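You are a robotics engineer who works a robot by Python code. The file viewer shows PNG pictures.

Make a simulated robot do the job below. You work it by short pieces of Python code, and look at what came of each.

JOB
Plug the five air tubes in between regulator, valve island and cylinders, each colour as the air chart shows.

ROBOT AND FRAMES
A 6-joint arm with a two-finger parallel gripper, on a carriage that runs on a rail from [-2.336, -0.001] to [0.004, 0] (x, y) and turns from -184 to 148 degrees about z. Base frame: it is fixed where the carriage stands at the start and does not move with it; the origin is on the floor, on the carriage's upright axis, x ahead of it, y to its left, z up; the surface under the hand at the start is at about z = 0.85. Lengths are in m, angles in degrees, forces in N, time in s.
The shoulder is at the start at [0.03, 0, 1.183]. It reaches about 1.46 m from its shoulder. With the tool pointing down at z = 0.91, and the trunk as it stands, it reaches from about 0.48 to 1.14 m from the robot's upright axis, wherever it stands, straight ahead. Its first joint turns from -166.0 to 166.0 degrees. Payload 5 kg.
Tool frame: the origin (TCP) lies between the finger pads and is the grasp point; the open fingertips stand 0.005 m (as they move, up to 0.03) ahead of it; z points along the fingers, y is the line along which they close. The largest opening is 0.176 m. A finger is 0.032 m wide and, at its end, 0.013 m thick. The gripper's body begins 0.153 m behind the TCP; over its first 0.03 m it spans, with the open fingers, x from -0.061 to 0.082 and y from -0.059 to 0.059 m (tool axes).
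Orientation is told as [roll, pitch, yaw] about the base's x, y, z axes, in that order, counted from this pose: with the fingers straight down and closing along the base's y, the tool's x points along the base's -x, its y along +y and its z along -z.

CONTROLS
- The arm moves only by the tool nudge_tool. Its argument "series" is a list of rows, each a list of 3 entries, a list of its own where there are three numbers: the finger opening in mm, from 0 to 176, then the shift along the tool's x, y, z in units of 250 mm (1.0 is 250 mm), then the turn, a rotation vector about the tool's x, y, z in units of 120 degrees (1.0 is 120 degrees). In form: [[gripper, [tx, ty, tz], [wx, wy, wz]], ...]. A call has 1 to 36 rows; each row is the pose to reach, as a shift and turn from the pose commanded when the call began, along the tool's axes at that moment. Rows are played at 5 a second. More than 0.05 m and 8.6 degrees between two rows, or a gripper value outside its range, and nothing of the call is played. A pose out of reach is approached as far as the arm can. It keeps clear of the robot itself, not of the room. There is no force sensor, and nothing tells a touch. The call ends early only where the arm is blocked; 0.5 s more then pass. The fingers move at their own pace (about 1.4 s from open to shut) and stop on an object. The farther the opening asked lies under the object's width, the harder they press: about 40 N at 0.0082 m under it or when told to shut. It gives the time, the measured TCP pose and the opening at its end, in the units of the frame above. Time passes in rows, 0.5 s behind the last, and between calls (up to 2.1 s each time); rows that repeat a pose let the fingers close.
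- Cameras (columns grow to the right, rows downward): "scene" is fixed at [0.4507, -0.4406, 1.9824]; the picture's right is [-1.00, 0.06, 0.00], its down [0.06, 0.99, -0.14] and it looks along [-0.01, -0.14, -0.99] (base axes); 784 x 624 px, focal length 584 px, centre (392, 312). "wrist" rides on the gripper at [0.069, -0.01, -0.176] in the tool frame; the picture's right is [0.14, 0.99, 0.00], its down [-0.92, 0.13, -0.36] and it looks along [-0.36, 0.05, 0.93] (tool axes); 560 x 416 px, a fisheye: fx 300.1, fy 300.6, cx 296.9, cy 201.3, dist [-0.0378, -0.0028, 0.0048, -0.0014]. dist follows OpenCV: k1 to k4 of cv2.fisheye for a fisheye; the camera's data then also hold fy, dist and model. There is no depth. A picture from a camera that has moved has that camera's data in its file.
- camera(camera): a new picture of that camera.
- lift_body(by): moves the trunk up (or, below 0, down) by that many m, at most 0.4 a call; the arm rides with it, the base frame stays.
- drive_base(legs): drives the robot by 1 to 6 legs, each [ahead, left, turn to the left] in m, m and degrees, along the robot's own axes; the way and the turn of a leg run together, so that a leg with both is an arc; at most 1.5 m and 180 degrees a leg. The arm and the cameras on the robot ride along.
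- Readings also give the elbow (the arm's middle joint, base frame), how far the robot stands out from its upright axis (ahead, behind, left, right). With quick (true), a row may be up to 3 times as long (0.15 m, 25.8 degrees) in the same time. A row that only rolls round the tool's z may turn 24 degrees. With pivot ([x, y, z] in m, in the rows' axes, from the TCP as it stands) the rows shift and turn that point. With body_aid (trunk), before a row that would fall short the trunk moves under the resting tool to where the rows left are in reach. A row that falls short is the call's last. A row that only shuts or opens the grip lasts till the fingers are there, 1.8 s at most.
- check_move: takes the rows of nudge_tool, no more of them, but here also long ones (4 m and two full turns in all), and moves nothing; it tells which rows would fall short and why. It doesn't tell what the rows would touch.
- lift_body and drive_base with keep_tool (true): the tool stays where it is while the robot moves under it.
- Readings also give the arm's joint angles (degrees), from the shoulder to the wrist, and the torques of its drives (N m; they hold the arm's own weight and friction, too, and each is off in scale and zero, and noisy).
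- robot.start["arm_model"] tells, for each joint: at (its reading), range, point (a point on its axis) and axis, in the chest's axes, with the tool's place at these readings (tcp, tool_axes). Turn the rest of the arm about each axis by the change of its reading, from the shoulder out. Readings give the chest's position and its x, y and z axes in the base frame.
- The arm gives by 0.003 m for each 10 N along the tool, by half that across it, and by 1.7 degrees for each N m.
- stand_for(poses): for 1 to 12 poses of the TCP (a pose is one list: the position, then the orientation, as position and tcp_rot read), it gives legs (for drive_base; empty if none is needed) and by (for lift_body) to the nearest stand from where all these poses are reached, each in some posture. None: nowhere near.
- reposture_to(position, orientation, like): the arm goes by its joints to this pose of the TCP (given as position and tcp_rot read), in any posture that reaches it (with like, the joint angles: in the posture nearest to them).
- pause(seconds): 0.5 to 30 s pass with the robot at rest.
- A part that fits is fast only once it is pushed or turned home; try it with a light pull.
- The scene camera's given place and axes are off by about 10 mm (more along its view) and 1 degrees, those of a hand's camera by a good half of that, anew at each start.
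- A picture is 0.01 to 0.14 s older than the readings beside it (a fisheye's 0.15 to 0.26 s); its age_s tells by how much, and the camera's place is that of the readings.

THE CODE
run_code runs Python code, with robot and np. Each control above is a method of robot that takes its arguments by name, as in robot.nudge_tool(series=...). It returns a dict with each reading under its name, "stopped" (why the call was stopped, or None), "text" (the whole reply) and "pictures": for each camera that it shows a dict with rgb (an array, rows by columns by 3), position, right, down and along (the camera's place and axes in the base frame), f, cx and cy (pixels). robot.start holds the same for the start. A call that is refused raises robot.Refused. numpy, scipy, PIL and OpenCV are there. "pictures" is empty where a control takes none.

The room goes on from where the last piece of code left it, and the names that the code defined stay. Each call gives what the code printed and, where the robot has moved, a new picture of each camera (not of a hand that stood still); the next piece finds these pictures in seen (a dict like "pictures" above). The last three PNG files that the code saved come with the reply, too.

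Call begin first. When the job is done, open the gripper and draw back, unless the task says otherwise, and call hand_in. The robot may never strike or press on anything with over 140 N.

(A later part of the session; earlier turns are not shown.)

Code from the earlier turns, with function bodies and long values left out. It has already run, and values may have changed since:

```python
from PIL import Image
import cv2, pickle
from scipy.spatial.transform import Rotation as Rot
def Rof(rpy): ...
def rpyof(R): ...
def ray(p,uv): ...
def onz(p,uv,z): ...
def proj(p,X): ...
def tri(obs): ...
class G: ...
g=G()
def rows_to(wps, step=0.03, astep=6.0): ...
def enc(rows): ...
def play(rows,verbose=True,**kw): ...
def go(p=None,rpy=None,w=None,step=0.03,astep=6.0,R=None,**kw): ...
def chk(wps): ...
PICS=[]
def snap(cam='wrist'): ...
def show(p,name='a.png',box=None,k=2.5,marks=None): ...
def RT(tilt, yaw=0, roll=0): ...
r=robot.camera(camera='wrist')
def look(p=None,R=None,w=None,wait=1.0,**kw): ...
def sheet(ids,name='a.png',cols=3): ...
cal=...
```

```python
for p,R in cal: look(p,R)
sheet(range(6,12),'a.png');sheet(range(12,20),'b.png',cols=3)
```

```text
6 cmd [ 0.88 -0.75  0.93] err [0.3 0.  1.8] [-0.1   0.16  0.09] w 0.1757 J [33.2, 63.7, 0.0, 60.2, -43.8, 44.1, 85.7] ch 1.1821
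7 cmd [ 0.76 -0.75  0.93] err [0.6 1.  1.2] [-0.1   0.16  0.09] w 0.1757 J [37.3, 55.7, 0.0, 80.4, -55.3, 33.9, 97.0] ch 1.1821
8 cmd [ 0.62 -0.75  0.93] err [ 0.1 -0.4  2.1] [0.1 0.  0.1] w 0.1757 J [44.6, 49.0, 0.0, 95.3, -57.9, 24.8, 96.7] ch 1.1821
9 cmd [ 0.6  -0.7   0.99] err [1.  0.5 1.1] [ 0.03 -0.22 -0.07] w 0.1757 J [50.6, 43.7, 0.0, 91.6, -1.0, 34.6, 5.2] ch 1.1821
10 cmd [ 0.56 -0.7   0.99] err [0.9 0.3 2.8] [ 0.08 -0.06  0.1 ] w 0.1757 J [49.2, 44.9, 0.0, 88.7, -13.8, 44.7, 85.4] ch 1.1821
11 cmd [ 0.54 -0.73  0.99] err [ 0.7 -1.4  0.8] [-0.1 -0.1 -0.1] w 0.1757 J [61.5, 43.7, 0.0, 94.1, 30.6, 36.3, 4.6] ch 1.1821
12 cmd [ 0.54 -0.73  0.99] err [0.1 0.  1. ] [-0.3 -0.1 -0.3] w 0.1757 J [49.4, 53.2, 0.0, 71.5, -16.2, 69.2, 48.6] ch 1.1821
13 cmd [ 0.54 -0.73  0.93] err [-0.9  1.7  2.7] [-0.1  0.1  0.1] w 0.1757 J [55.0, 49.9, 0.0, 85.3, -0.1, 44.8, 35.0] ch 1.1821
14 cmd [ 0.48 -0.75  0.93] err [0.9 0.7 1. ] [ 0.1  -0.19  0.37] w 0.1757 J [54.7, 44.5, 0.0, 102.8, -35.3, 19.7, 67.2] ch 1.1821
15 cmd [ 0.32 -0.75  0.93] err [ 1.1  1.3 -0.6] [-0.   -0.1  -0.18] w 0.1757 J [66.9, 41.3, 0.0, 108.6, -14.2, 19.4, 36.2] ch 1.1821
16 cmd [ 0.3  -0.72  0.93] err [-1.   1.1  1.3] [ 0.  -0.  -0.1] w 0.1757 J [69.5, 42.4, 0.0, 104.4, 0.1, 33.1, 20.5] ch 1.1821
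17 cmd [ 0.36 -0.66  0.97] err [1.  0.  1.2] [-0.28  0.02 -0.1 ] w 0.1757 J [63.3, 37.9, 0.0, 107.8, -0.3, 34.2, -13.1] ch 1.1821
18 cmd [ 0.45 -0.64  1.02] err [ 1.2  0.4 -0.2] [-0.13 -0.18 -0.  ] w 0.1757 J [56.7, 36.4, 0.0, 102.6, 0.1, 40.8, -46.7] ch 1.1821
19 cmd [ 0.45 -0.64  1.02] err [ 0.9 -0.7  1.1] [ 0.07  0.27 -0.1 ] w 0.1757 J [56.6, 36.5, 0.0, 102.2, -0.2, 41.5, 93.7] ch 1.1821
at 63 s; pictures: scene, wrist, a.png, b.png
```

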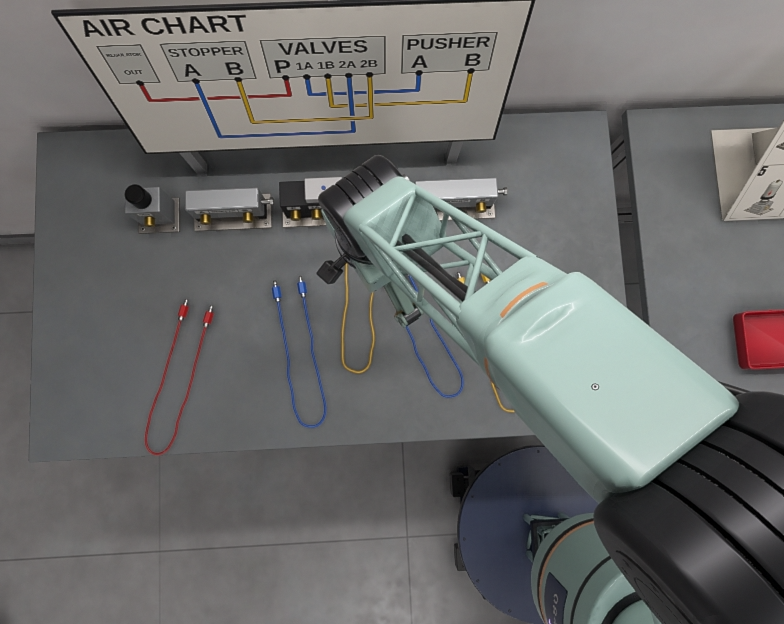

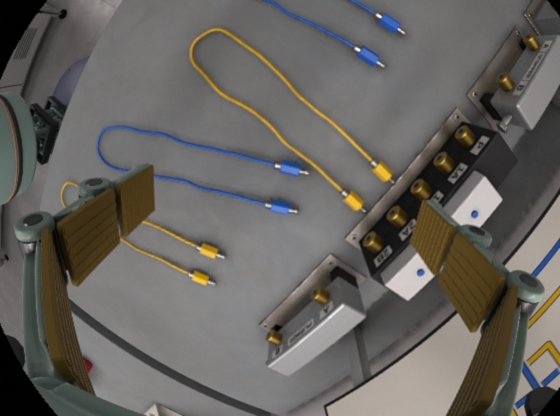

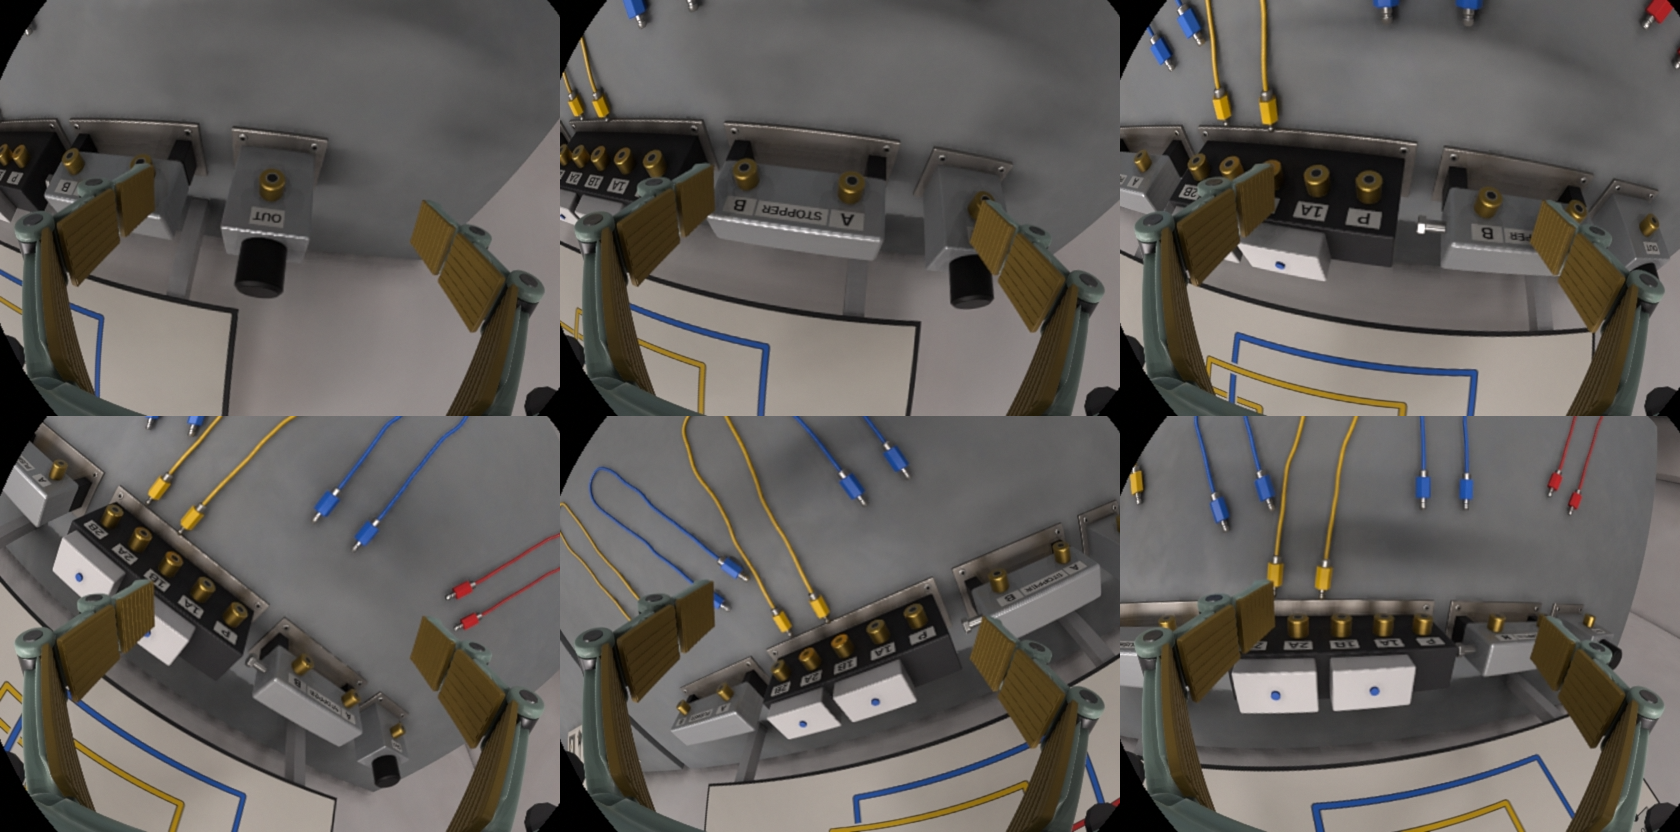

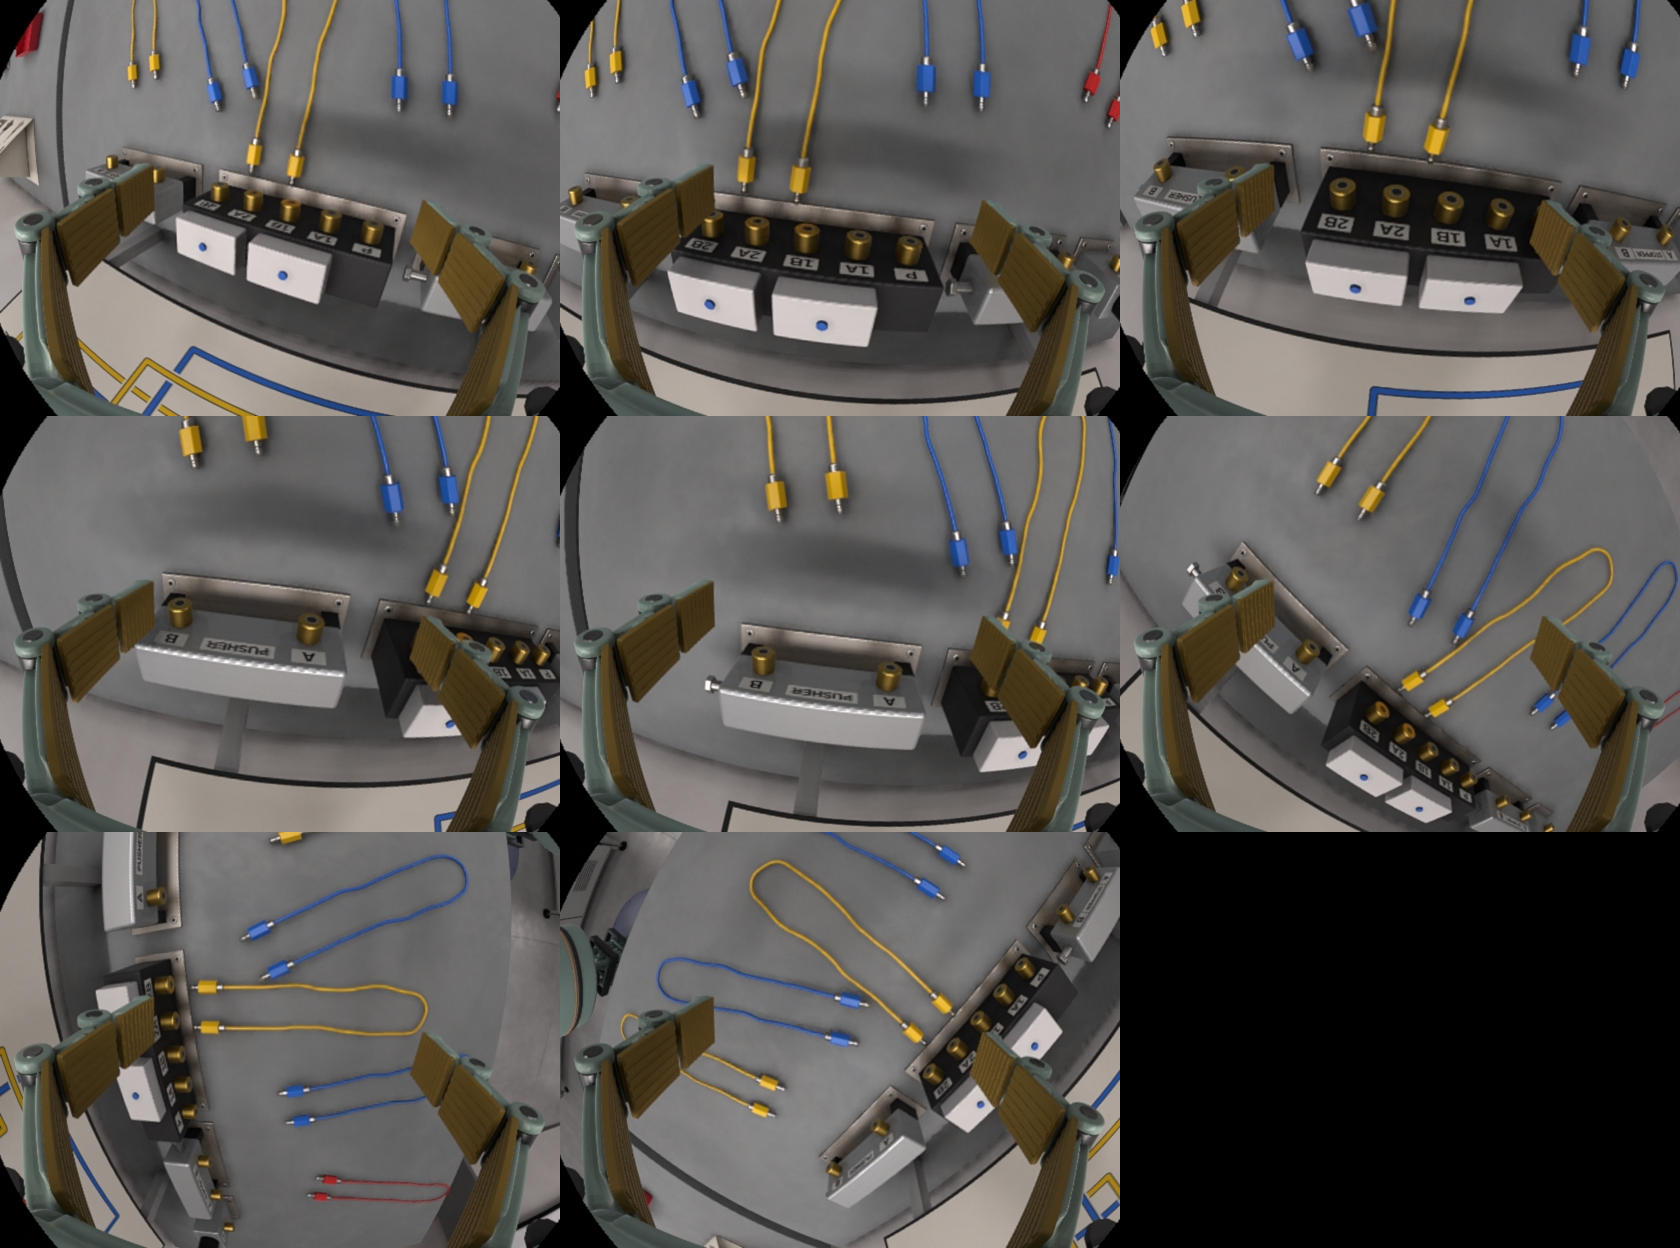

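```python
pickle.dump(PICS,open('pics.pkl','wb'))
from scipy.optimize import least_squares
from scipy import ndimage as ndi
# nominal hand-eye from the pictures
Rc=np.mean([q['mR'].T@np.array([q['right'],q['down'],q['along']]).T for q in PICS],0);u,_,vt=np.linalg.svd(Rc);Rc0=u@vt
tc0=np.mean([q['mR'].T@(q['position']-q['mp']) for q in PICS],0);print(Rc0,tc0)
OFF=np.mean([q['mp']-q['cp'] for q in PICS],0);print('off',OFF,np.std([q['mp']-q['cp'] for q in PICS],0))
HE=dict(R=Rc0.copy(),t=tc0.copy())
def cam(q,p=None,R=None):
    p=q.get('bp',q['cp']) if p is None else p;R=q.get('bR',q['cR']) if R is None else R
    Rw=R@HE['R'];c=dict(q);c.update(position=p+R@HE['t'],right=Rw[:,0],down=Rw[:,1],along=Rw[:,2]);c.update(HE.get('intr',{}));return c
C=[cam(q) for q in PICS]
man={'dot2':[(2,(180.5,254)),(13,(149,304)),(14,(235,288))],'dot1':[(2,(270,267.5)),(13,(262,325)),(14,(350,300))],
'2B':[(2,(177,177)),(14,(223,186)),(1,(298,191))],'2A':[(2,(216,181)),(14,(277,191)),(1,(339,196))],'1B':[(2,(258,187)),(14,(331,199)),(1,(381,202))],
'1A':[(2,(301,192)),(14,(381,206)),(8,(197,173))],'P':[(2,(343,197)),(8,(249,179)),(3,(213,182))],
'pB':[(0,(218,183)),(15,(178,187)),(16,(202,234))],'pA':[(0,(326,197)),(15,(311,204)),(16,(330,251))],
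'sB':[(3,(311,193)),(7,(183,168)),(4,(184,178))],'sA':[(4,(269,189)),(7,(291,181)),(5,(177,168))],'OUT':[(5,(285,181)),(6,(272,178)),(4,(379,204))],
'scv1':[(2,(173,160)),(14,(211,159))],'scv2':[(2,(357,182)),(8,(284,151))],'scs1':[(2,(392,187)),(7,(177,131))],'scs2':[(7,(329,150)),(6,(187,132))],
'scr1':[(6,(243,136)),(5,(259,158))],'scr2':[(6,(315,146)),(5,(317,167))],'scp1':[(15,(171,166)),(0,(205,164))],'scp2':[(15,(338,186)),(0,(346,183))],
'y4':[(0,(225,48)),(1,(118,51)),(2,(46,61))],'y3':[(0,(280,39)),(1,(157,36)),(2,(70,46))],'b4':[(0,(391,99)),(1,(264,76)),(2,(148,72))],'b3':[(0,(438,91)),(1,(317,64)),(2,(190,54))],
'y2':[(0,(427,167)),(1,(319,147)),(2,(203,134))],'y1':[(0,(463,176)),(1,(366,158)),(2,(251,142))],'b2':[(2,(362,59)),(3,(227,40)),(1,(471,91))],'b1':[(2,(414,64)),(3,(283,37)),(1,(507,97))],
'r2':[(2,(526,66)),(3,(435,21)),(9,(461,173))],'r1':[(2,(547,92)),(3,(474,52)),(9,(470,205))]}
X={}
for n,o in man.items():
    X[n],e=tri([(C[i],np.array(uv,float)) for i,uv in o]);print(n,X[n],np.round(np.abs(e).max(),1))
```

```text
[[ 0.1387 -0.9231 -0.3588]
 [ 0.9903  0.1292  0.0505]
 [-0.0003 -0.3623  0.9321]] [ 0.0688 -0.0089 -0.1766]
off [0.0005 0.0002 0.0012] [0.0007 0.0009 0.0009]
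dot2 [ 0.4463 -0.8075  0.9625] 1.0
dot1 [ 0.5282 -0.8059  0.9633] 1.0
2B [ 0.4256 -0.7663  0.9011] 2.3
2A [ 0.4658 -0.7676  0.8977] 1.9
1B [ 0.5072 -0.7655  0.9015] 1.7
1A [ 0.5465 -0.7633  0.9047] 1.3
P [ 0.5861 -0.7609  0.907 ] 1.5
pB [ 0.2286 -0.77    0.8984] 1.6
pA [ 0.3334 -0.7689  0.9   ] 1.3
sB [ 0.6761 -0.7613  0.9064] 1.4
sA [ 0.7567 -0.7641  0.9031] 1.3
OUT [ 0.8625 -0.7625  0.9048] 1.7
scv1 [ 0.4064 -0.7692  0.8658] 0.6
scv2 [ 0.6078 -0.7678  0.8639] 0.3
scs1 [ 0.6512 -0.7711  0.8577] 0.1
scs2 [ 0.7838 -0.7657  0.8639] 0.6
scr1 [ 0.8302 -0.7768  0.8504] 0.2
scr2 [ 0.8944 -0.7802  0.8481] 0.6
scp1 [ 0.1961 -0.7852  0.8397] 0.2
scp2 [ 0.3591 -0.7762  0.8551] 0.6
y4 [ 0.2214 -0.6463  0.8617] 0.9
y3 [ 0.2703 -0.6335  0.8626] 0.6
b4 [ 0.3799 -0.6713  0.8615] 1.0
b3 [ 0.4261 -0.6526  0.8605] 0.6
y2 [ 0.4415 -0.736   0.8618] 0.8
y1 [ 0.4921 -0.7387  0.8624] 1.3
b2 [ 0.5831 -0.6395  0.8629] 1.5
b1 [ 0.6328 -0.6319  0.8623] 0.8
r2 [ 0.7641 -0.5893  0.8636] 4.5
r1 [ 0.815  -0.604   0.8608] 3.6
at 63 s; pictures: none, as the robot has not moved
```

```python
gm=np.zeros((416,560),np.uint8)
cv2.fillPoly(gm,[np.array([(157,160),(158,214),(125,242),(80,290),(100,390),(140,416),(0,416),(10,215),(40,205),(74,178),(110,172),(138,158)])],1)
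cv2.fillPoly(gm,[np.array([(422,195),(406,240),(436,290),(468,335),(440,416),(560,416),(548,275),(497,228),(460,215),(440,198)])],1)
yy,xx=np.mgrid[:416,:560];gm[np.hypot(xx-296.9,yy-201.3)>295]=1;gm[:4]=1;gm[-4:]=1;gm[:,:4]=1;gm[:,-4:]=1
gd=ndi.distance_transform_edt(gm==0)
def patch(q,uv,h,k=4):
    u0,v0=uv;t=(np.arange(-h*k,h*k+1)/k).astype(np.float32)
    U,V=np.meshgrid(t+np.float32(u0),t+np.float32(v0))
    return cv2.remap(q['rgb'].astype(np.float32),U,V,cv2.INTER_CUBIC,borderMode=cv2.BORDER_REPLICATE),U,V
def colscore(P,c):
    R_,G_,B_=P[...,0],P[...,1],P[...,2]
    return {'y':(R_+G_)/2-B_,'b':B_-(R_+G_)/2,'r':R_-(G_+B_)/2}[c]
def det(q,c,n,Xn,srch=4):
    uv=proj(c,Xn)[0];d=np.linalg.norm(Xn-c['position']);sc=300/d/1000 # px per mm
    if not(0<uv[0]<559 and 0<uv[1]<415) or d>0.42: return None
    gdist=gd[int(uv[1]),int(uv[0])]
    if n[0] in 'ybr' and n[1].isdigit():
        if gdist<16*sc+2: return None
        P,U,V=patch(q,uv,int(24*sc)+4);f=colscore(P,n[0]);m=f>0.5*np.percentile(f[np.hypot(U-uv[0],V-uv[1])<6*sc],60)
        k=int(4.5*sc*4);m=cv2.morphologyEx(m.astype(np.uint8),cv2.MORPH_OPEN,cv2.getStructuringElement(cv2.MORPH_ELLIPSE,(2*k+1,2*k+1)))
        L,_=ndi.label(m);l=L[L.shape[0]//2,L.shape[1]//2]
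        if l==0: return None
        return np.array([U[L==l].mean(),V[L==l].mean()])
    if gdist<6*sc+2: return None
    P,U,V=patch(q,uv,12)
    if n.startswith('dot'): f=colscore(P,'b');sg=2*sc
    elif n.startswith('sc'): f=-P.mean(2);sg=1.2*sc
    else:
        v=(c['position']-Xn)/d
        if v[1]<0.42: return None
        f=-(P[...,0]-0.6*P[...,2]);sg=2.0*sc
    D=ndi.gaussian_filter(f,sg*4*0.8)-ndi.gaussian_filter(f,sg*4*1.3)
    mx=(D==ndi.maximum_filter(D,5))&(np.hypot(U-uv[0],V-uv[1])<srch)&(D>1.5)
    if not mx.any(): return None
    i,j=np.argwhere(mx)[np.argmin(np.hypot(U-uv[0],V-uv[1])[mx])]
    di=0.5*(D[i-1,j]-D[i+1,j])/(D[i-1,j]-2*D[i,j]+D[i+1,j]);dj=0.5*(D[i,j-1]-D[i,j+1])/(D[i,j-1]-2*D[i,j]+D[i,j+1])
    return np.array([U[i,j]+dj/4,V[i,j]+di/4])
def BA(OBS,ids,sp=0.0005,sr=0.1,intr=False,use='c'):
    names=sorted({n for _,n,_ in OBS});ni={n:i for i,n in enumerate(names)};N=len(ids)
    by={i:[(ni[n],uv) for j,n,uv in OBS if j==i] for i in ids}
    x0=np.r_[np.zeros(6+4),np.zeros(6*N),np.concatenate([X[n]*1000 for n in names])]
    def unpack(x):
        HE['R']=Rc0@Rot.from_rotvec(np.radians(x[:3])).as_matrix();HE['t']=tc0+x[3:6]/1000
        HE['intr']=dict(f=300.1+x[6],fy=300.6+x[7],cx=296.9+x[8],cy=201.3+x[9])
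        for k,i in enumerate(ids):
            q=PICS[i];d=x[10+6*k:16+6*k]
            p,R=(q['cp'],q['cR']) if use=='c' else (q['mp']-OFF,q['mR'])
            q['bp']=p+d[:3]/1000;q['bR']=Rot.from_rotvec(np.radians(d[3:])).as_matrix()@R
        return x[10+6*N:].reshape(-1,3)/1000
    def res(x):
        P=unpack(x);r=[]
        for i in ids:
            if by[i]: r.append(((proj(cam(PICS[i]),P[[a for a,_ in by[i]]])-np.array([b for _,b in by[i]]))/0.3).ravel())
        d=x[10:10+6*N].reshape(-1,6)
        return np.r_[np.concatenate(r),(d[:,:3]/1000/sp).ravel(),(d[:,3:]/sr).ravel(),x[:3]/1,x[3:6]/6,x[6:10]/(2 if intr else 0.001)]
    o=least_squares(res,x0,loss='soft_l1',f_scale=1.5,max_nfev=40);P=unpack(o.x)
    for n in names: X[n]=P[ni[n]]
    e=np.array([proj(cam(PICS[i]),X[n])[0]-uv for i,n,uv in OBS]);d=o.x[10:10+6*N].reshape(-1,6)
    cov=np.linalg.inv(o.jac.T@o.jac)
    print('n',len(OBS),'cost',round(o.cost,1),'med px',np.median(np.linalg.norm(e,axis=1)).round(3),'HE',o.x[:10],'sd',np.sqrt(np.diag(cov))[:10],'pose sd',d.std(0))
    return e,d
OBS=[(i,n,np.array(uv,float)) for n,o in man.items() for i,uv in o]
def detall(ids,srch):
    O=[]
    for i in ids:
        c=cam(PICS[i])
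        for n in X:
            uv=det(PICS[i],c,n,X[n],srch)
            if uv is not None: O.append((i,n,uv))
    return O
ids=list(range(20))
OBS=[o for o in detall(ids,6) if o[1][0] in 'ybrd'];e,d=BA(OBS,ids)
for n,o in man.items():
    if not(n[0] in 'ybrd'): X[n],e=tri([(cam(PICS[i]),np.array(uv,float)) for i,uv in o])
OBS=detall(ids,3);e,d=BA(OBS,ids)
OBS=detall(ids,2);e,d=BA(OBS,ids)
for n in X: print(n,X[n],sum(o[1]==n for o in OBS),np.round(np.median([np.linalg.norm(a) for a,o in zip(e,OBS) if o[1]==n]),2))
print(d.round(2))
show(PICS[14],'a.png',box=(100,100,460,320),k=4,marks=[uv for i,n,uv in OBS if i==14])
```

```text
n 119 cost 106.1 med px 0.271 HE [-0.0459  0.4173  0.1212  0.5206  4.9403  5.8476  0.      0.      0.     -0.    ] sd [0.1036 0.0891 0.0708 0.6499 0.5751 0.9373 0.001  0.001  0.001  0.001 ] pose sd [0.7225 0.5109 0.4963 0.0704 0.0584 0.0947]
n 259 cost 325.0 med px 0.244 HE [-0.1407  0.2925  0.1066  1.1188  5.5278  6.8514  0.      0.      0.     -0.    ] sd [0.0889 0.0702 0.062  0.5358 0.4756 0.7882 0.001  0.001  0.001  0.001 ] pose sd [0.7442 0.559  0.648  0.0663 0.0692 0.1129]
n 263 cost 271.7 med px 0.258 HE [-0.1194  0.3103  0.1163  0.983   5.4436  6.7613  0.      0.      0.     -0.    ] sd [0.0899 0.069  0.0615 0.5384 0.4714 0.7913 0.001  0.001  0.001  0.001 ] pose sd [0.7508 0.5481 0.5944 0.06   0.0678 0.1124]
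dot2 [ 0.4539 -0.8047  0.9594] 9 0.23
dot1 [ 0.5338 -0.8042  0.9597] 11 0.21
2B [ 0.4336 -0.7645  0.8998] 9 0.17
2A [ 0.4737 -0.7648  0.8993] 9 0.13
1B [ 0.5139 -0.7646  0.8994] 9 0.25
1A [ 0.5536 -0.7646  0.8995] 10 0.21
P [ 0.5936 -0.7644  0.8997] 10 0.2
pB [ 0.2384 -0.7648  0.9   ] 5 0.29
pA [ 0.3385 -0.7648  0.8996] 7 0.15
sB [ 0.6837 -0.7638  0.8998] 10 0.18
sA [ 0.7637 -0.7635  0.9002] 5 0.2
OUT [ 0.8685 -0.7628  0.9005] 4 0.42
scv1 [ 0.4116 -0.7725  0.8564] 14 0.21
scv2 [ 0.6156 -0.7719  0.8566] 13 0.25
scs1 [ 0.6592 -0.7737  0.8536] 12 0.69
scs2 [ 0.7896 -0.7712  0.857 ] 10 0.18
scr1 [ 0.8379 -0.7739  0.8522] 5 1.33
scr2 [ 0.899  -0.7742  0.8524] 4 0.65
scp1 [ 0.2097 -0.7767  0.8489] 5 0.47
scp2 [ 0.3596 -0.7583  0.8786] 6 1.24
y4 [ 0.23   -0.6469  0.8573] 4 0.12
y3 [ 0.2781 -0.6343  0.8567] 7 0.19
b4 [ 0.3879 -0.6728  0.857 ] 13 0.41
b3 [ 0.4337 -0.6531  0.8573] 12 0.43
y2 [ 0.4487 -0.7383  0.857 ] 14 0.33
y1 [ 0.4986 -0.7413  0.8575] 17 0.41
b2 [ 0.5907 -0.6404  0.8568] 12 0.22
b1 [ 0.6401 -0.6335  0.8569] 12 0.18
r2 [ 0.7718 -0.589   0.8585] 5 0.08
numpy/_core/fromnumeric.py:3860: RuntimeWarning: Mean of empty slice.
  return _methods._mean(a, axis=axis, dtype=dtype,
numpy/_core/_methods.py:144: RuntimeWarning: invalid value encountered in scalar divide
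  ret = ret.dtype.type(ret / rcount)
r1 [ 0.8924 -0.6011  0.7391] 0 nan
[[ 0.69  0.15 -0.03  0.01 -0.04 -0.09]
 [ 0.53  0.71  1.55  0.04  0.03 -0.08]
 [-0.83 -0.51  0.42  0.01 -0.04 -0.04]
 [ 0.64 -1.1  -1.15 -0.01 -0.14  0.03]
 [-1.12  0.43 -0.64  0.05  0.06 -0.08]
 [-0.48  0.17 -0.29  0.02 -0.01 -0.05]
 [-0.18  0.46  0.61  0.1   0.09  0.05]
 [ 0.85 -0.33  0.49  0.02  0.02  0.06]
 [ 1.56  0.2   0.55  0.07 -0.04 -0.01]
 [ 0.69  0.51 -0.27  0.   -0.1   0.08]
 [ 0.65 -0.11  0.4  -0.02 -0.06  0.22]
 [ 0.47 -0.89 -0.33 -0.09 -0.04  0.03]
 [-0.47 -0.72  0.03 -0.19 -0.04 -0.19]
 [-0.63  0.12  0.24 -0.05  0.07  0.21]
 [ 0.59  0.08 -0.81  0.03  0.05  0.23]
 [-0.75  0.91 -0.48  0.01 -0.   -0.15]
 [-1.23  0.71 -0.26 -0.01 -0.01 -0.05]
 [-0.66 -0.12  0.6  -0.07  0.09  0.05]
 [ 0.12 -0.53 -0.16 -0.06  0.01 -0.03]
 [-0.37 -0.47 -0.14 -0.01  0.15 -0.  ]]
at 63 s; pictures: a.png
```

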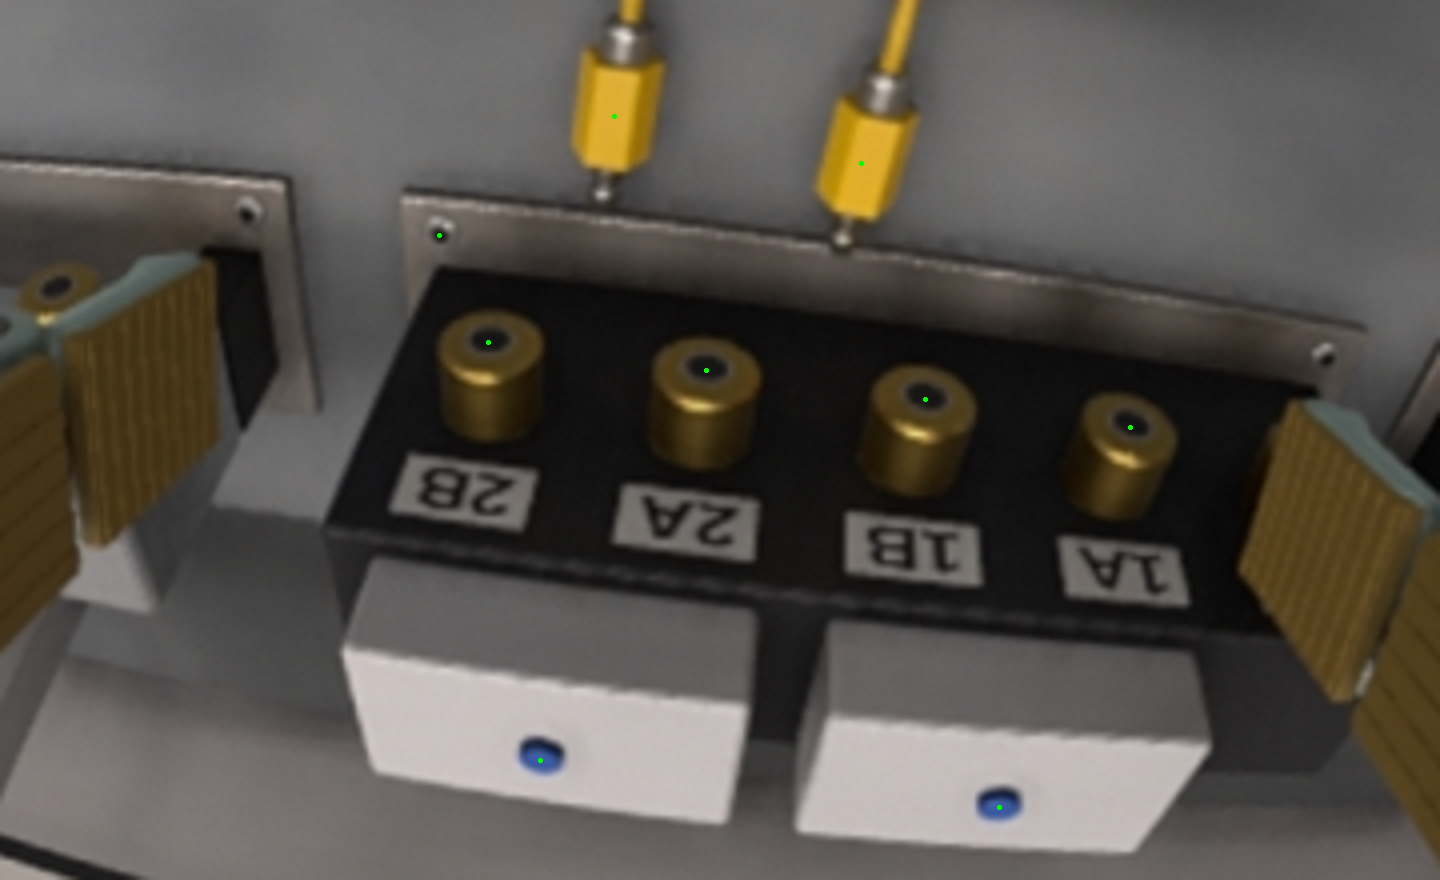

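```python
for n in ['scs1','scr1','scr2','scp1','scp2']: X.pop(n)
X['r1']=onz(cam(PICS[3]),(474,52),0.857)
OBS=detall(ids,2)
OBS=[o for o in OBS if sum(a[1]==o[1] for a in OBS)>1]
for use in 'mc':
    e,d=BA(OBS,ids,sp=0.0007,use=use)
    e,d=BA(OBS,ids,sp=0.0007,use=use,intr=True)
e,d=BA(OBS,ids,sp=0.0007,use='c')
m=np.array([np.r_[(q['mp']-q['cp']-OFF)*1000,np.degrees(Rot.from_matrix(q['mR']@q['cR'].T).as_rotvec())] for q in PICS])
print('corr',[round(np.corrcoef(m[:,k],d[:,k])[0,1],2) for k in range(6)],m.std(0),d.std(0),m.mean(0))
for n in X: print(n,X[n])
show(PICS[15],'a.png',box=(150,0,310,70),k=9)
show(PICS[13],'b.png',box=(160,20,460,220),k=5)
```

```text
n 234 cost 126.0 med px 0.189 HE [-0.0241  0.2412  0.1453  0.9592  5.8957  7.5402  0.      0.      0.      0.    ] sd [0.0836 0.0741 0.0707 0.5682 0.542  0.9656 0.001  0.001  0.001  0.001 ] pose sd [0.6329 0.5268 0.6853 0.0318 0.0577 0.0658]
n 234 cost 117.5 med px 0.184 HE [-0.2195  0.6053  0.1493  1.0081  5.9266  6.2693  1.0232  1.2005  1.8789  1.3597] sd [0.114  0.1619 0.0708 0.5838 0.5493 1.0642 0.4167 0.4714 0.772  0.4661] pose sd [0.608  0.5315 0.7108 0.032  0.0339 0.063 ]
n 234 cost 136.0 med px 0.207 HE [-0.1164  0.3256  0.1011  1.0123  5.3749  6.901   0.      0.      0.      0.    ] sd [0.0928 0.0748 0.073  0.6114 0.5581 0.9777 0.001  0.001  0.001  0.001 ] pose sd [0.7823 0.5957 0.6334 0.0483 0.0576 0.1077]
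n 234 cost 132.1 med px 0.199 HE [-0.1816  0.5385  0.1024  1.1626  5.4943  5.8913  0.9248  1.0096  1.23    0.5488] sd [0.1206 0.1615 0.0739 0.6224 0.567  1.0797 0.4169 0.4717 0.7682 0.4682] pose sd [0.7569 0.5951 0.6469 0.0502 0.0526 0.1089]
n 234 cost 136.0 med px 0.207 HE [-0.1164  0.3256  0.1011  1.0123  5.3749  6.901   0.      0.      0.      0.    ] sd [0.0928 0.0748 0.073  0.6114 0.5581 0.9777 0.001  0.001  0.001  0.001 ] pose sd [0.7823 0.5957 0.6334 0.0483 0.0576 0.1077]
corr [np.float64(0.5), np.float64(0.71), np.float64(0.47), np.float64(0.72), np.float64(0.51), np.float64(0.73)] [0.7352 0.9007 0.9055 0.1197 0.1237 0.145 ] [0.7823 0.5957 0.6334 0.0483 0.0576 0.1077] [ 0.      0.      0.     -0.0265 -0.0301 -0.0402]
dot2 [ 0.454  -0.8047  0.9592]
dot1 [ 0.5339 -0.8041  0.9595]
2B [ 0.4337 -0.7645  0.8996]
2A [ 0.4738 -0.7647  0.8991]
1B [ 0.514  -0.7645  0.8991]
1A [ 0.5537 -0.7645  0.8993]
P [ 0.5937 -0.7643  0.8994]
pB [ 0.2383 -0.765   0.8997]
pA [ 0.3384 -0.7649  0.8994]
sB [ 0.6838 -0.7637  0.8996]
sA [ 0.7637 -0.7634  0.8999]
OUT [ 0.8683 -0.7625  0.9006]
scv1 [ 0.4117 -0.7725  0.8562]
scv2 [ 0.6157 -0.7719  0.8564]
scs2 [ 0.7896 -0.7711  0.8568]
y4 [ 0.2298 -0.647   0.857 ]
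y3 [ 0.2779 -0.6344  0.8563]
b4 [ 0.3879 -0.6727  0.8567]
b3 [ 0.4336 -0.6529  0.8571]
y2 [ 0.4488 -0.7382  0.8568]
y1 [ 0.4987 -0.7412  0.8573]
b2 [ 0.5907 -0.6403  0.8567]
b1 [ 0.6401 -0.6334  0.8568]
r2 [ 0.7715 -0.589   0.8588]
r1 [ 0.819  -0.6038  0.859 ]
at 63 s; pictures: a.png, b.png
```

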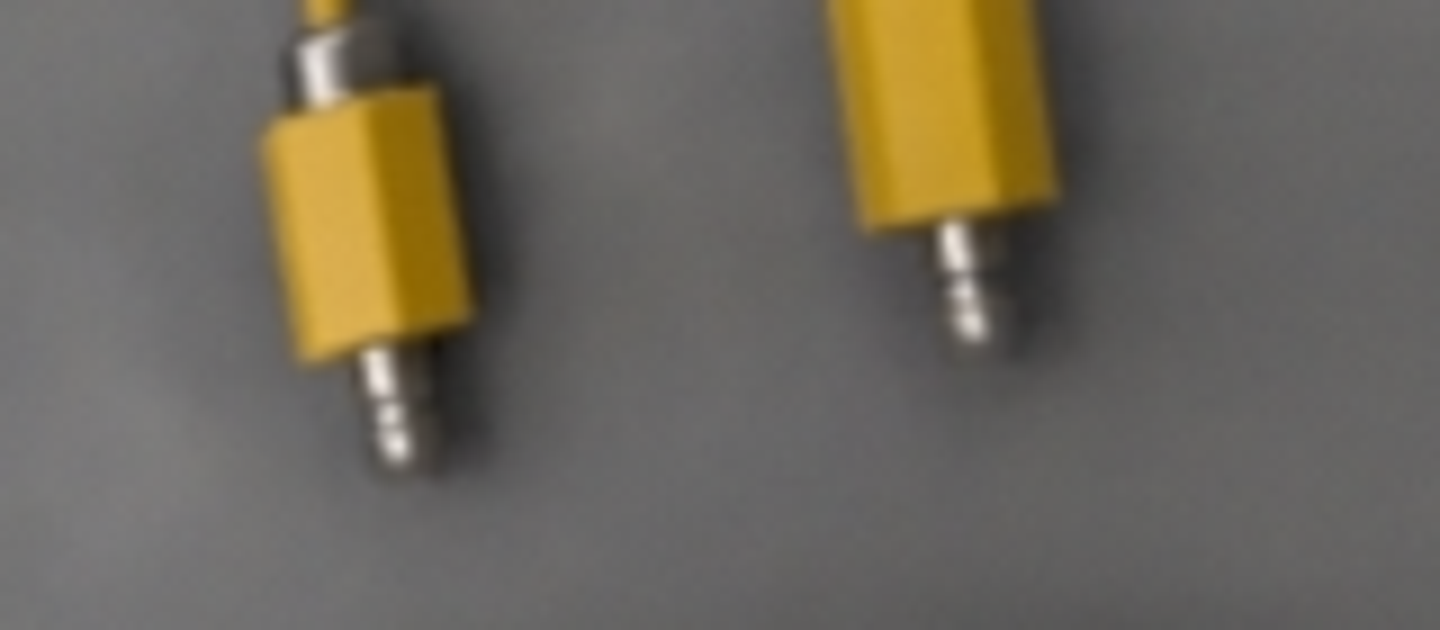

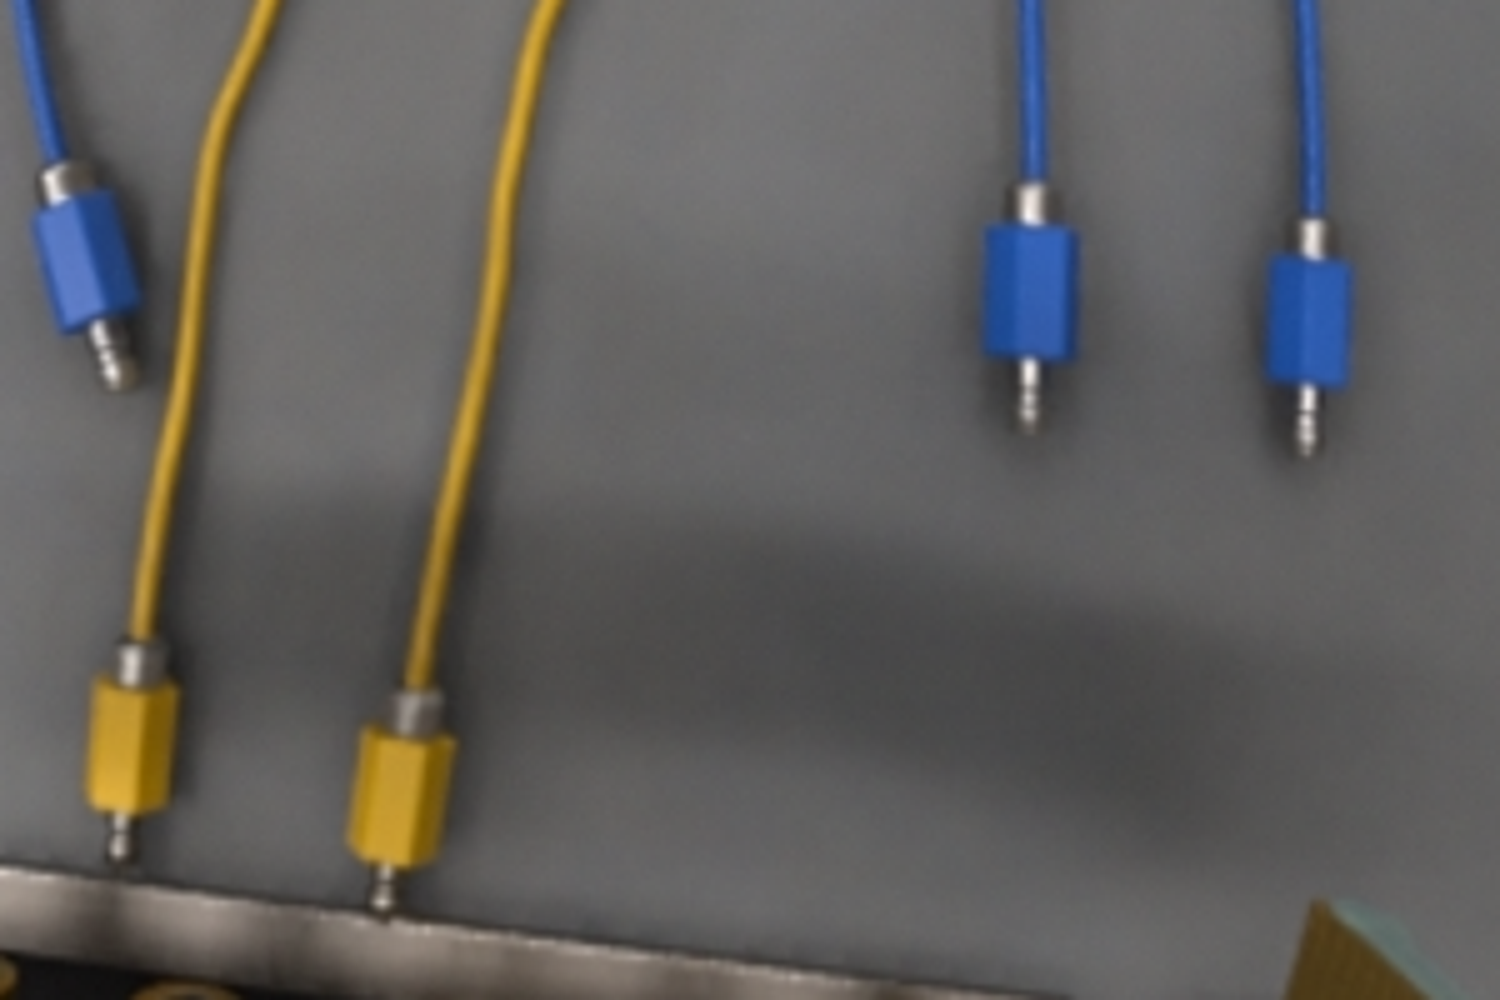

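```python
PORT={n:X[n].copy() for n in ['pB','pA','2B','2A','1B','1A','P','sB','sA','OUT']}
go([0.70,-0.69,0.98],R=RT(0),w=14)
go([0.70,-0.69,0.892],step=0.02);robot.pause(seconds=1)
tq0=None
for z in np.arange(0.888,0.868,-0.001):
    r=go([0.70,-0.69,z],verbose=False);r=robot.pause(seconds=0.5)
    print(round(z,4),round((r['position'][2]-z)*1000,1),r['joint torques'],r['width'])
    if tq0 is None: tq0=r['joint torques'][1]
    if r['position'][2]-z>0.004 or r['joint torques'][1]-tq0>9: break
go([0.70,-0.69,0.90])
q=look();show(q)
```

```text
t 65.1 cmd [ 0.7  -0.69  0.98] err mm [-0.4 -0.7  1.3] ang [ 0.3  0.5 -0.1] w 0.0142 tq [-4.32, -72.5, 2.1, -18.54, 0.45, 0.56, 0.23]
t 66.5 cmd [ 0.7   -0.69   0.892] err mm [1.5 1.6 1.4] ang [ 0.2  0.1 -0.2] w 0.0142 tq [-2.55, -72.98, 2.2, -17.48, 0.39, 0.09, 0.14]
0.888 1.4 [-2.93, -73.53, 2.36, -17.36, 0.42, -0.02, 0.2] 0.0142
0.887 1.4 [-2.89, -74.54, 2.06, -17.43, 0.53, -0.01, 0.18] 0.0142
0.886 0.3 [-3.38, -74.07, 2.38, -17.76, 0.45, 0.0, 0.26] 0.0142
0.885 1.3 [-2.74, -74.61, 2.01, -17.43, 0.44, -0.08, 0.15] 0.0142
0.884 0.5 [-2.81, -74.36, 1.61, -17.24, 0.44, 0.02, 0.14] 0.0142
0.883 1.0 [-2.59, -74.17, 1.97, -17.09, 0.41, 0.03, 0.12] 0.0142
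0.882 0.9 [-2.81, -74.36, 2.36, -17.81, 0.42, 0.12, 0.2] 0.0142
0.881 2.0 [-2.59, -74.32, 2.25, -17.94, 0.43, 0.03, 0.2] 0.0142
0.88 0.7 [-3.07, -74.16, 2.14, -17.59, 0.34, -0.05, 0.21] 0.0142
0.879 0.6 [-3.0, -73.96, 2.19, -17.62, 0.38, -0.06, 0.16] 0.0142
0.878 0.4 [-2.76, -74.65, 2.14, -17.62, 0.39, 0.01, 0.26] 0.0142
0.877 0.4 [-2.95, -74.25, 1.22, -16.76, 0.33, -0.01, 0.16] 0.0142
0.876 1.3 [-2.54, -72.61, 2.49, -16.51, 0.34, -0.08, 0.21] 0.0142
0.875 2.3 [-2.56, -69.86, 1.84, -15.74, 0.45, 0.0, 0.16] 0.0142
0.874 3.3 [-1.17, -67.95, 1.2, -13.94, 0.12, 0.47, 0.1] 0.0142
0.873 4.3 [-3.78, -65.71, 1.87, -13.9, 0.79, 0.45, 0.19] 0.0142
t 83.1 cmd [ 0.7  -0.69  0.9 ] err mm [-1.  -0.1  1.1] ang [ 0.2  0.2 -0.2] w 0.0142 tq [-2.91, -72.51, 1.62, -17.08, 0.35, 0.04, 0.09]
20 cmd [ 0.7  -0.69  0.9 ] err [-1.  -0.2  0.9] [ 0.3  0.2 -0.2] w 0.0142 J [45.9, 57.2, 0.0, 72.2, 0.1, 50.8, 44.3] ch 1.1821
at 84 s; pictures: scene, wrist, a.png
```

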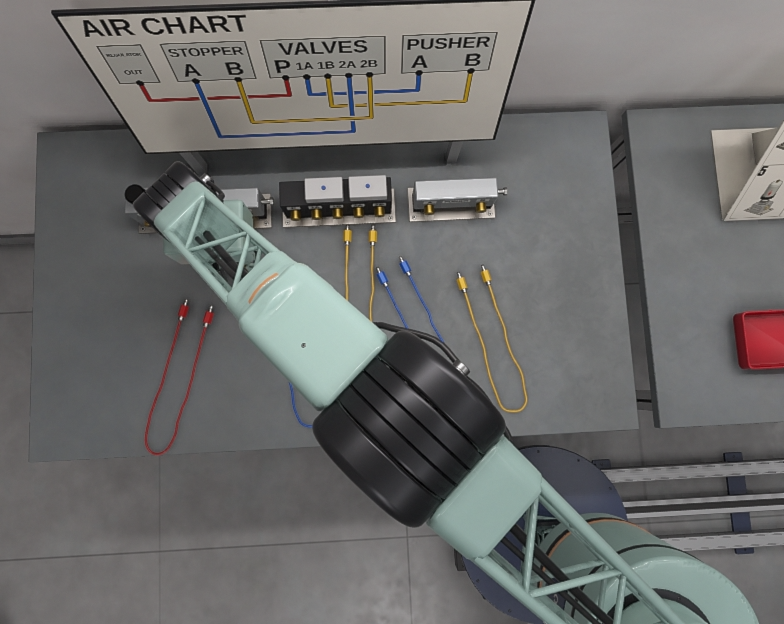

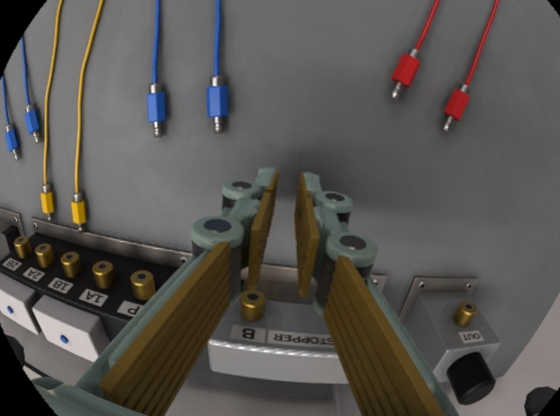

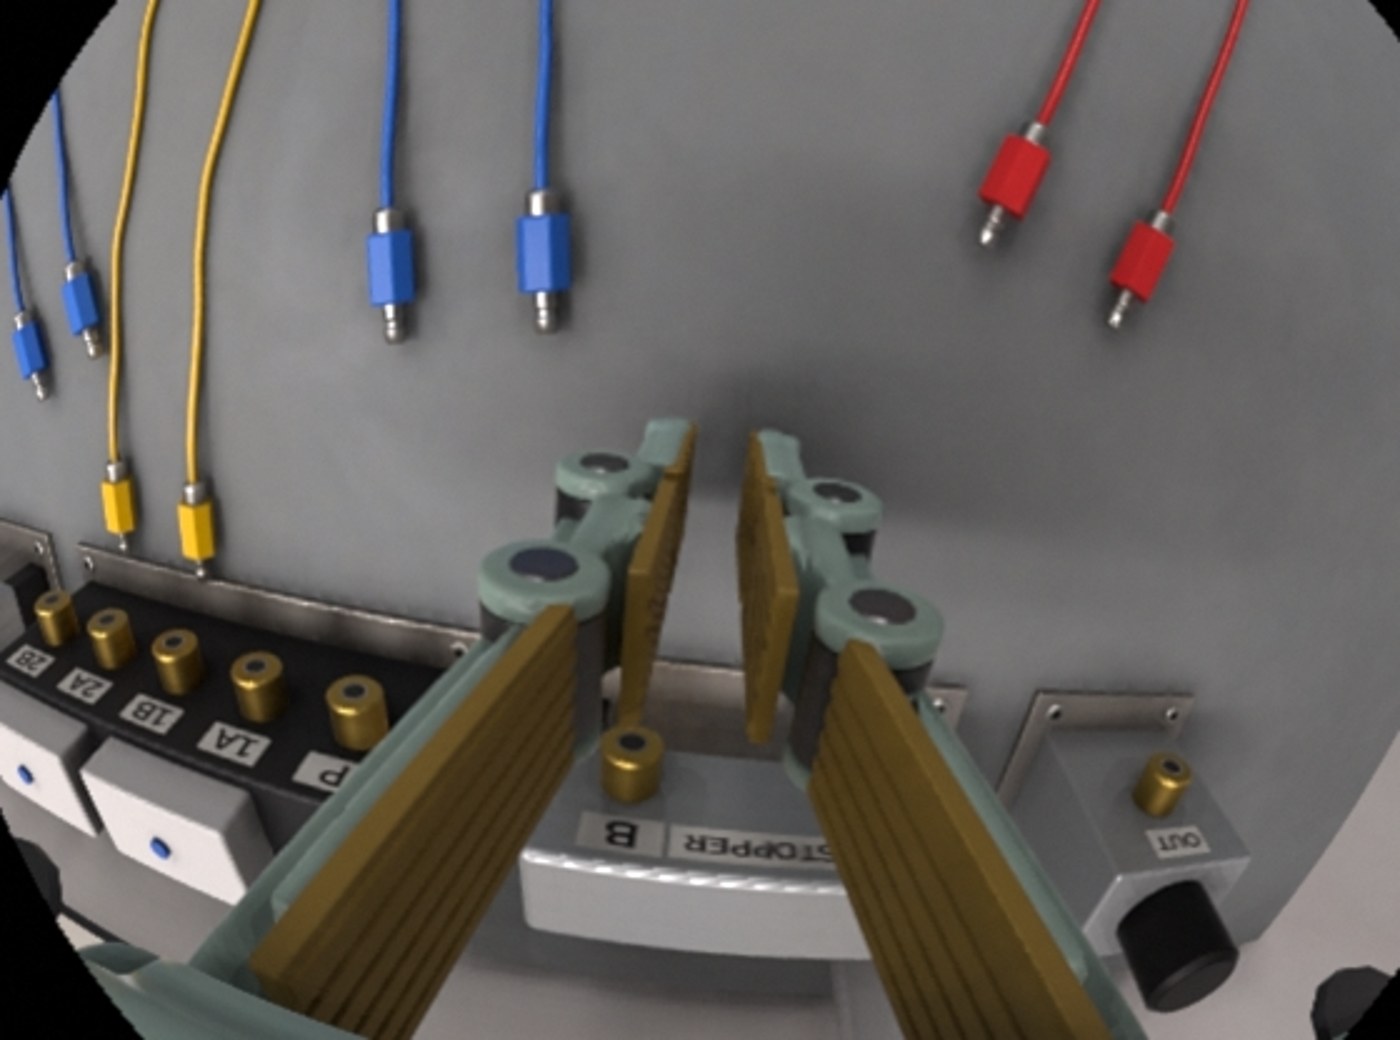

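```python
from scipy.spatial import ConvexHull
LM={n:X[n].copy() for n in X if not(n[0] in 'ybr' and n[1].isdigit())}
def axis_of(yaw,pitch=0):
    return Rot.from_euler('z',yaw,degrees=True).as_matrix()@Rot.from_euler('x',-pitch,degrees=True).as_matrix()  # local -y = nose; pitch>0 nose up
def hexv(c,yaw,pitch=0,roll=0,Rr=0.008,L=0.022):
    a=np.radians(roll+60*np.arange(6));v=np.array([[Rr*np.cos(t),s_*L/2,Rr*np.sin(t)] for s_ in(-1,1) for t in a])
    return c+v@axis_of(yaw,pitch).T
def contour(q,c,Xn,col):
    uv=proj(c,Xn)[0];sc=300/np.linalg.norm(Xn-c['position'])/1000
    P,U,V=patch(q,uv,int(24*sc)+4);f=colscore(P,col)
    m=f>0.42*np.percentile(f[np.hypot(U-uv[0],V-uv[1])<6*sc],50)
    k=int(3*sc*4);mo=cv2.morphologyEx(m.astype(np.uint8),cv2.MORPH_OPEN,cv2.getStructuringElement(cv2.MORPH_ELLIPSE,(2*k+1,2*k+1)))
    L,_=ndi.label(mo);l=L[L.shape[0]//2,L.shape[1]//2]
    if l==0: return None
    mm=(ndi.binary_dilation(L==l,iterations=3)&m).astype(np.uint8)
    cs=max(cv2.findContours(mm,cv2.RETR_EXTERNAL,cv2.CHAIN_APPROX_NONE)[0],key=len)[::3,0]
    return np.c_[U[cs[:,1],cs[:,0]],V[cs[:,1],cs[:,0]]].astype(float)
def hdist(c,V3,pts):
    H=ConvexHull(proj(c,V3)).equations;return (pts@H[:,:2].T+H[:,2]).max(1)
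DIM=[0.008,0.022]
def fitplug(qs,X0,col,yaw0=0,free='',z=0.8568,draw=None):
    cs=[cam(q) for q in qs];ct=[contour(q,c,X0,col) for q,c in zip(qs,cs)]
    def un(x): return hexv(np.array([x[0],x[1],x[2]])/1000,x[3],x[4],x[5],x[6]/1000,x[7]/1000)
    x0=np.r_[X0[:2]*1000,z*1000,yaw0,0,0,DIM[0]*1000,DIM[1]*1000]
    sg=np.array([99,99,5 if 'z' in free else .01,999,10 if 'p' in free else .01,20 if 'r' in free else .01,3 if 'd' in free else .01,3 if 'd' in free else .01])
    f=lambda x:np.r_[np.concatenate([hdist(c,un(x),p)/0.5 for c,p in zip(cs,ct) if p is not None]),(x-x0)/sg]
    o=least_squares(f,x0,loss='soft_l1',x_scale=np.minimum(sg,1))
    if draw:
        uv=proj(cs[0],o.x[:3]/1000)[0].astype(int)
        show(qs[0],draw,box=(uv[0]-50,uv[1]-50,uv[0]+50,uv[1]+50),k=7,marks=proj(cs[0],un(o.x)))
    return o.x,np.sqrt(np.mean(o.fun**2))*0.5
def locate(q,extra={},verbose=True,skip=(),srch=3):
    # refine the hand pose of a picture from fixed landmarks, with the arm's pose as a prior
    p0=(q['cp']+q['mp']-OFF)/2;R0_=q['cR']@Rot.from_rotvec(Rot.from_matrix(q['cR'].T@q['mR']).as_rotvec()*0.5).as_matrix()
    c=cam(q,p0,R0_);O=[]
    for n,Xn in LM.items():
        if n in skip: continue
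        uv=det(q,c,n,Xn,srch)
        if uv is not None: O.append((n,Xn,uv))
    un=lambda x:(p0+x[:3]/1000,Rot.from_rotvec(np.radians(x[3:])).as_matrix()@R0_)
    if O:
        f=lambda x:np.r_[((proj(cam(q,*un(x)),np.array([o[1] for o in O]))-np.array([o[2] for o in O]))/0.3).ravel(),x[:3]/0.6,x[3:]/0.08]
        o=least_squares(f,np.zeros(6),loss='cauchy',f_scale=2);x=o.x
        if verbose: print('locate',{a[0]:round(float(np.linalg.norm(b))*0.3,1) for a,b in zip(O,o.fun[:-6].reshape(-1,2))})
    else: x=np.zeros(6)
    q['bp'],q['bR']=un(x)
    if verbose: print(' true-cmd mm',np.round((q['bp']-q['cp'])*1000,2),'deg',np.degrees(Rot.from_matrix(q['bR']@q['cR'].T).as_rotvec()).round(2))
    return O
gm176,gd176=gm,gd
gmc=np.zeros((416,560),np.uint8)
cv2.fillPoly(gmc,[np.array([(278,166),(270,230),(255,292),(232,300),(165,416),(0,416),(0,370),(75,380),(190,252),(190,220),(220,205),(222,178),(255,166)])],1)
cv2.fillPoly(gmc,[np.array([(300,170),(293,220),(298,298),(322,315),(360,416),(460,416),(378,280),(378,240),(353,225),(353,195),(320,170)])],1)
gmc[np.hypot(xx-296.9,yy-201.3)>295]=1;gmc[:4]=1;gmc[-4:]=1;gmc[:,:4]=1;gmc[:,-4:]=1
gdc=ndi.distance_transform_edt(gmc==0);gd=gdc
locate(PICS[20])
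for n,ii in dict(b1=[20,13,3,9,12],b2=[20,13,3,9,12],y3=[16,17,0],y4=[16,17,0],y1=[14,13,2,9,10],y2=[14,13,2,9,10],r2=[20,3,9],r1=[20,3,9],b3=[16,15,17,13],b4=[16,15,17,13]).items():
    print(n,*fitplug([PICS[i] for i in ii],X[n],n[0],free='zprd',draw='a.png' if n=='b1' else None))
```

```text
locate {'dot1': 0.4, '2A': 0.1, '1B': 0.4, '1A': 0.1, 'P': 0.2, 'OUT': 0.2, 'scv1': 0.1}
 true-cmd mm [-1.    0.47 -0.62] deg [ 0.15  0.11 -0.11]
b1 [ 640.3021 -633.2259  855.967     7.8083    0.7996   -0.685     7.8849   21.813 ] 0.2711576344301293
b2 [ 590.6905 -640.1037  855.6904    7.87      0.6008   -4.2497    7.8726   21.9007] 0.2286527271194698
y3 [ 277.8366 -634.2613  855.3508   14.5437   -1.1927  -11.127     7.8267   21.8609] 0.21839078840240725
y4 [ 228.8628 -647.1294  854.0034   14.7404    0.0386   12.6783    8.8215   22.1528] 0.20679775412280016
y1 [ 498.4915 -741.3067  856.2268   -3.7308    2.8352   -2.4576    7.702    18.8489] 0.6137137078869705
y2 [ 448.7899 -737.987   856.3976   -3.3421    2.9714   -6.0409    7.6424   18.872 ] 0.5702232210272355
r2 [ 772.2854 -589.2168  857.5298  -15.9572   -2.43     -1.1384    7.739    20.676 ] 0.3049386888285869
r1 [ 820.2608 -604.0478  857.4264  -12.5751   -7.6911    5.2454    7.8054   21.8497] 0.2648552578058687
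b3 [ 433.7788 -652.8913  856.8973   22.8405    1.2849    1.4168    8.0288   20.2544] 0.2907703264871495
b4 [ 387.7649 -672.6265  856.5261   23.1586    1.4938   -3.5763    8.0955   20.4352] 0.3469418291084259
at 84 s; pictures: a.png
```

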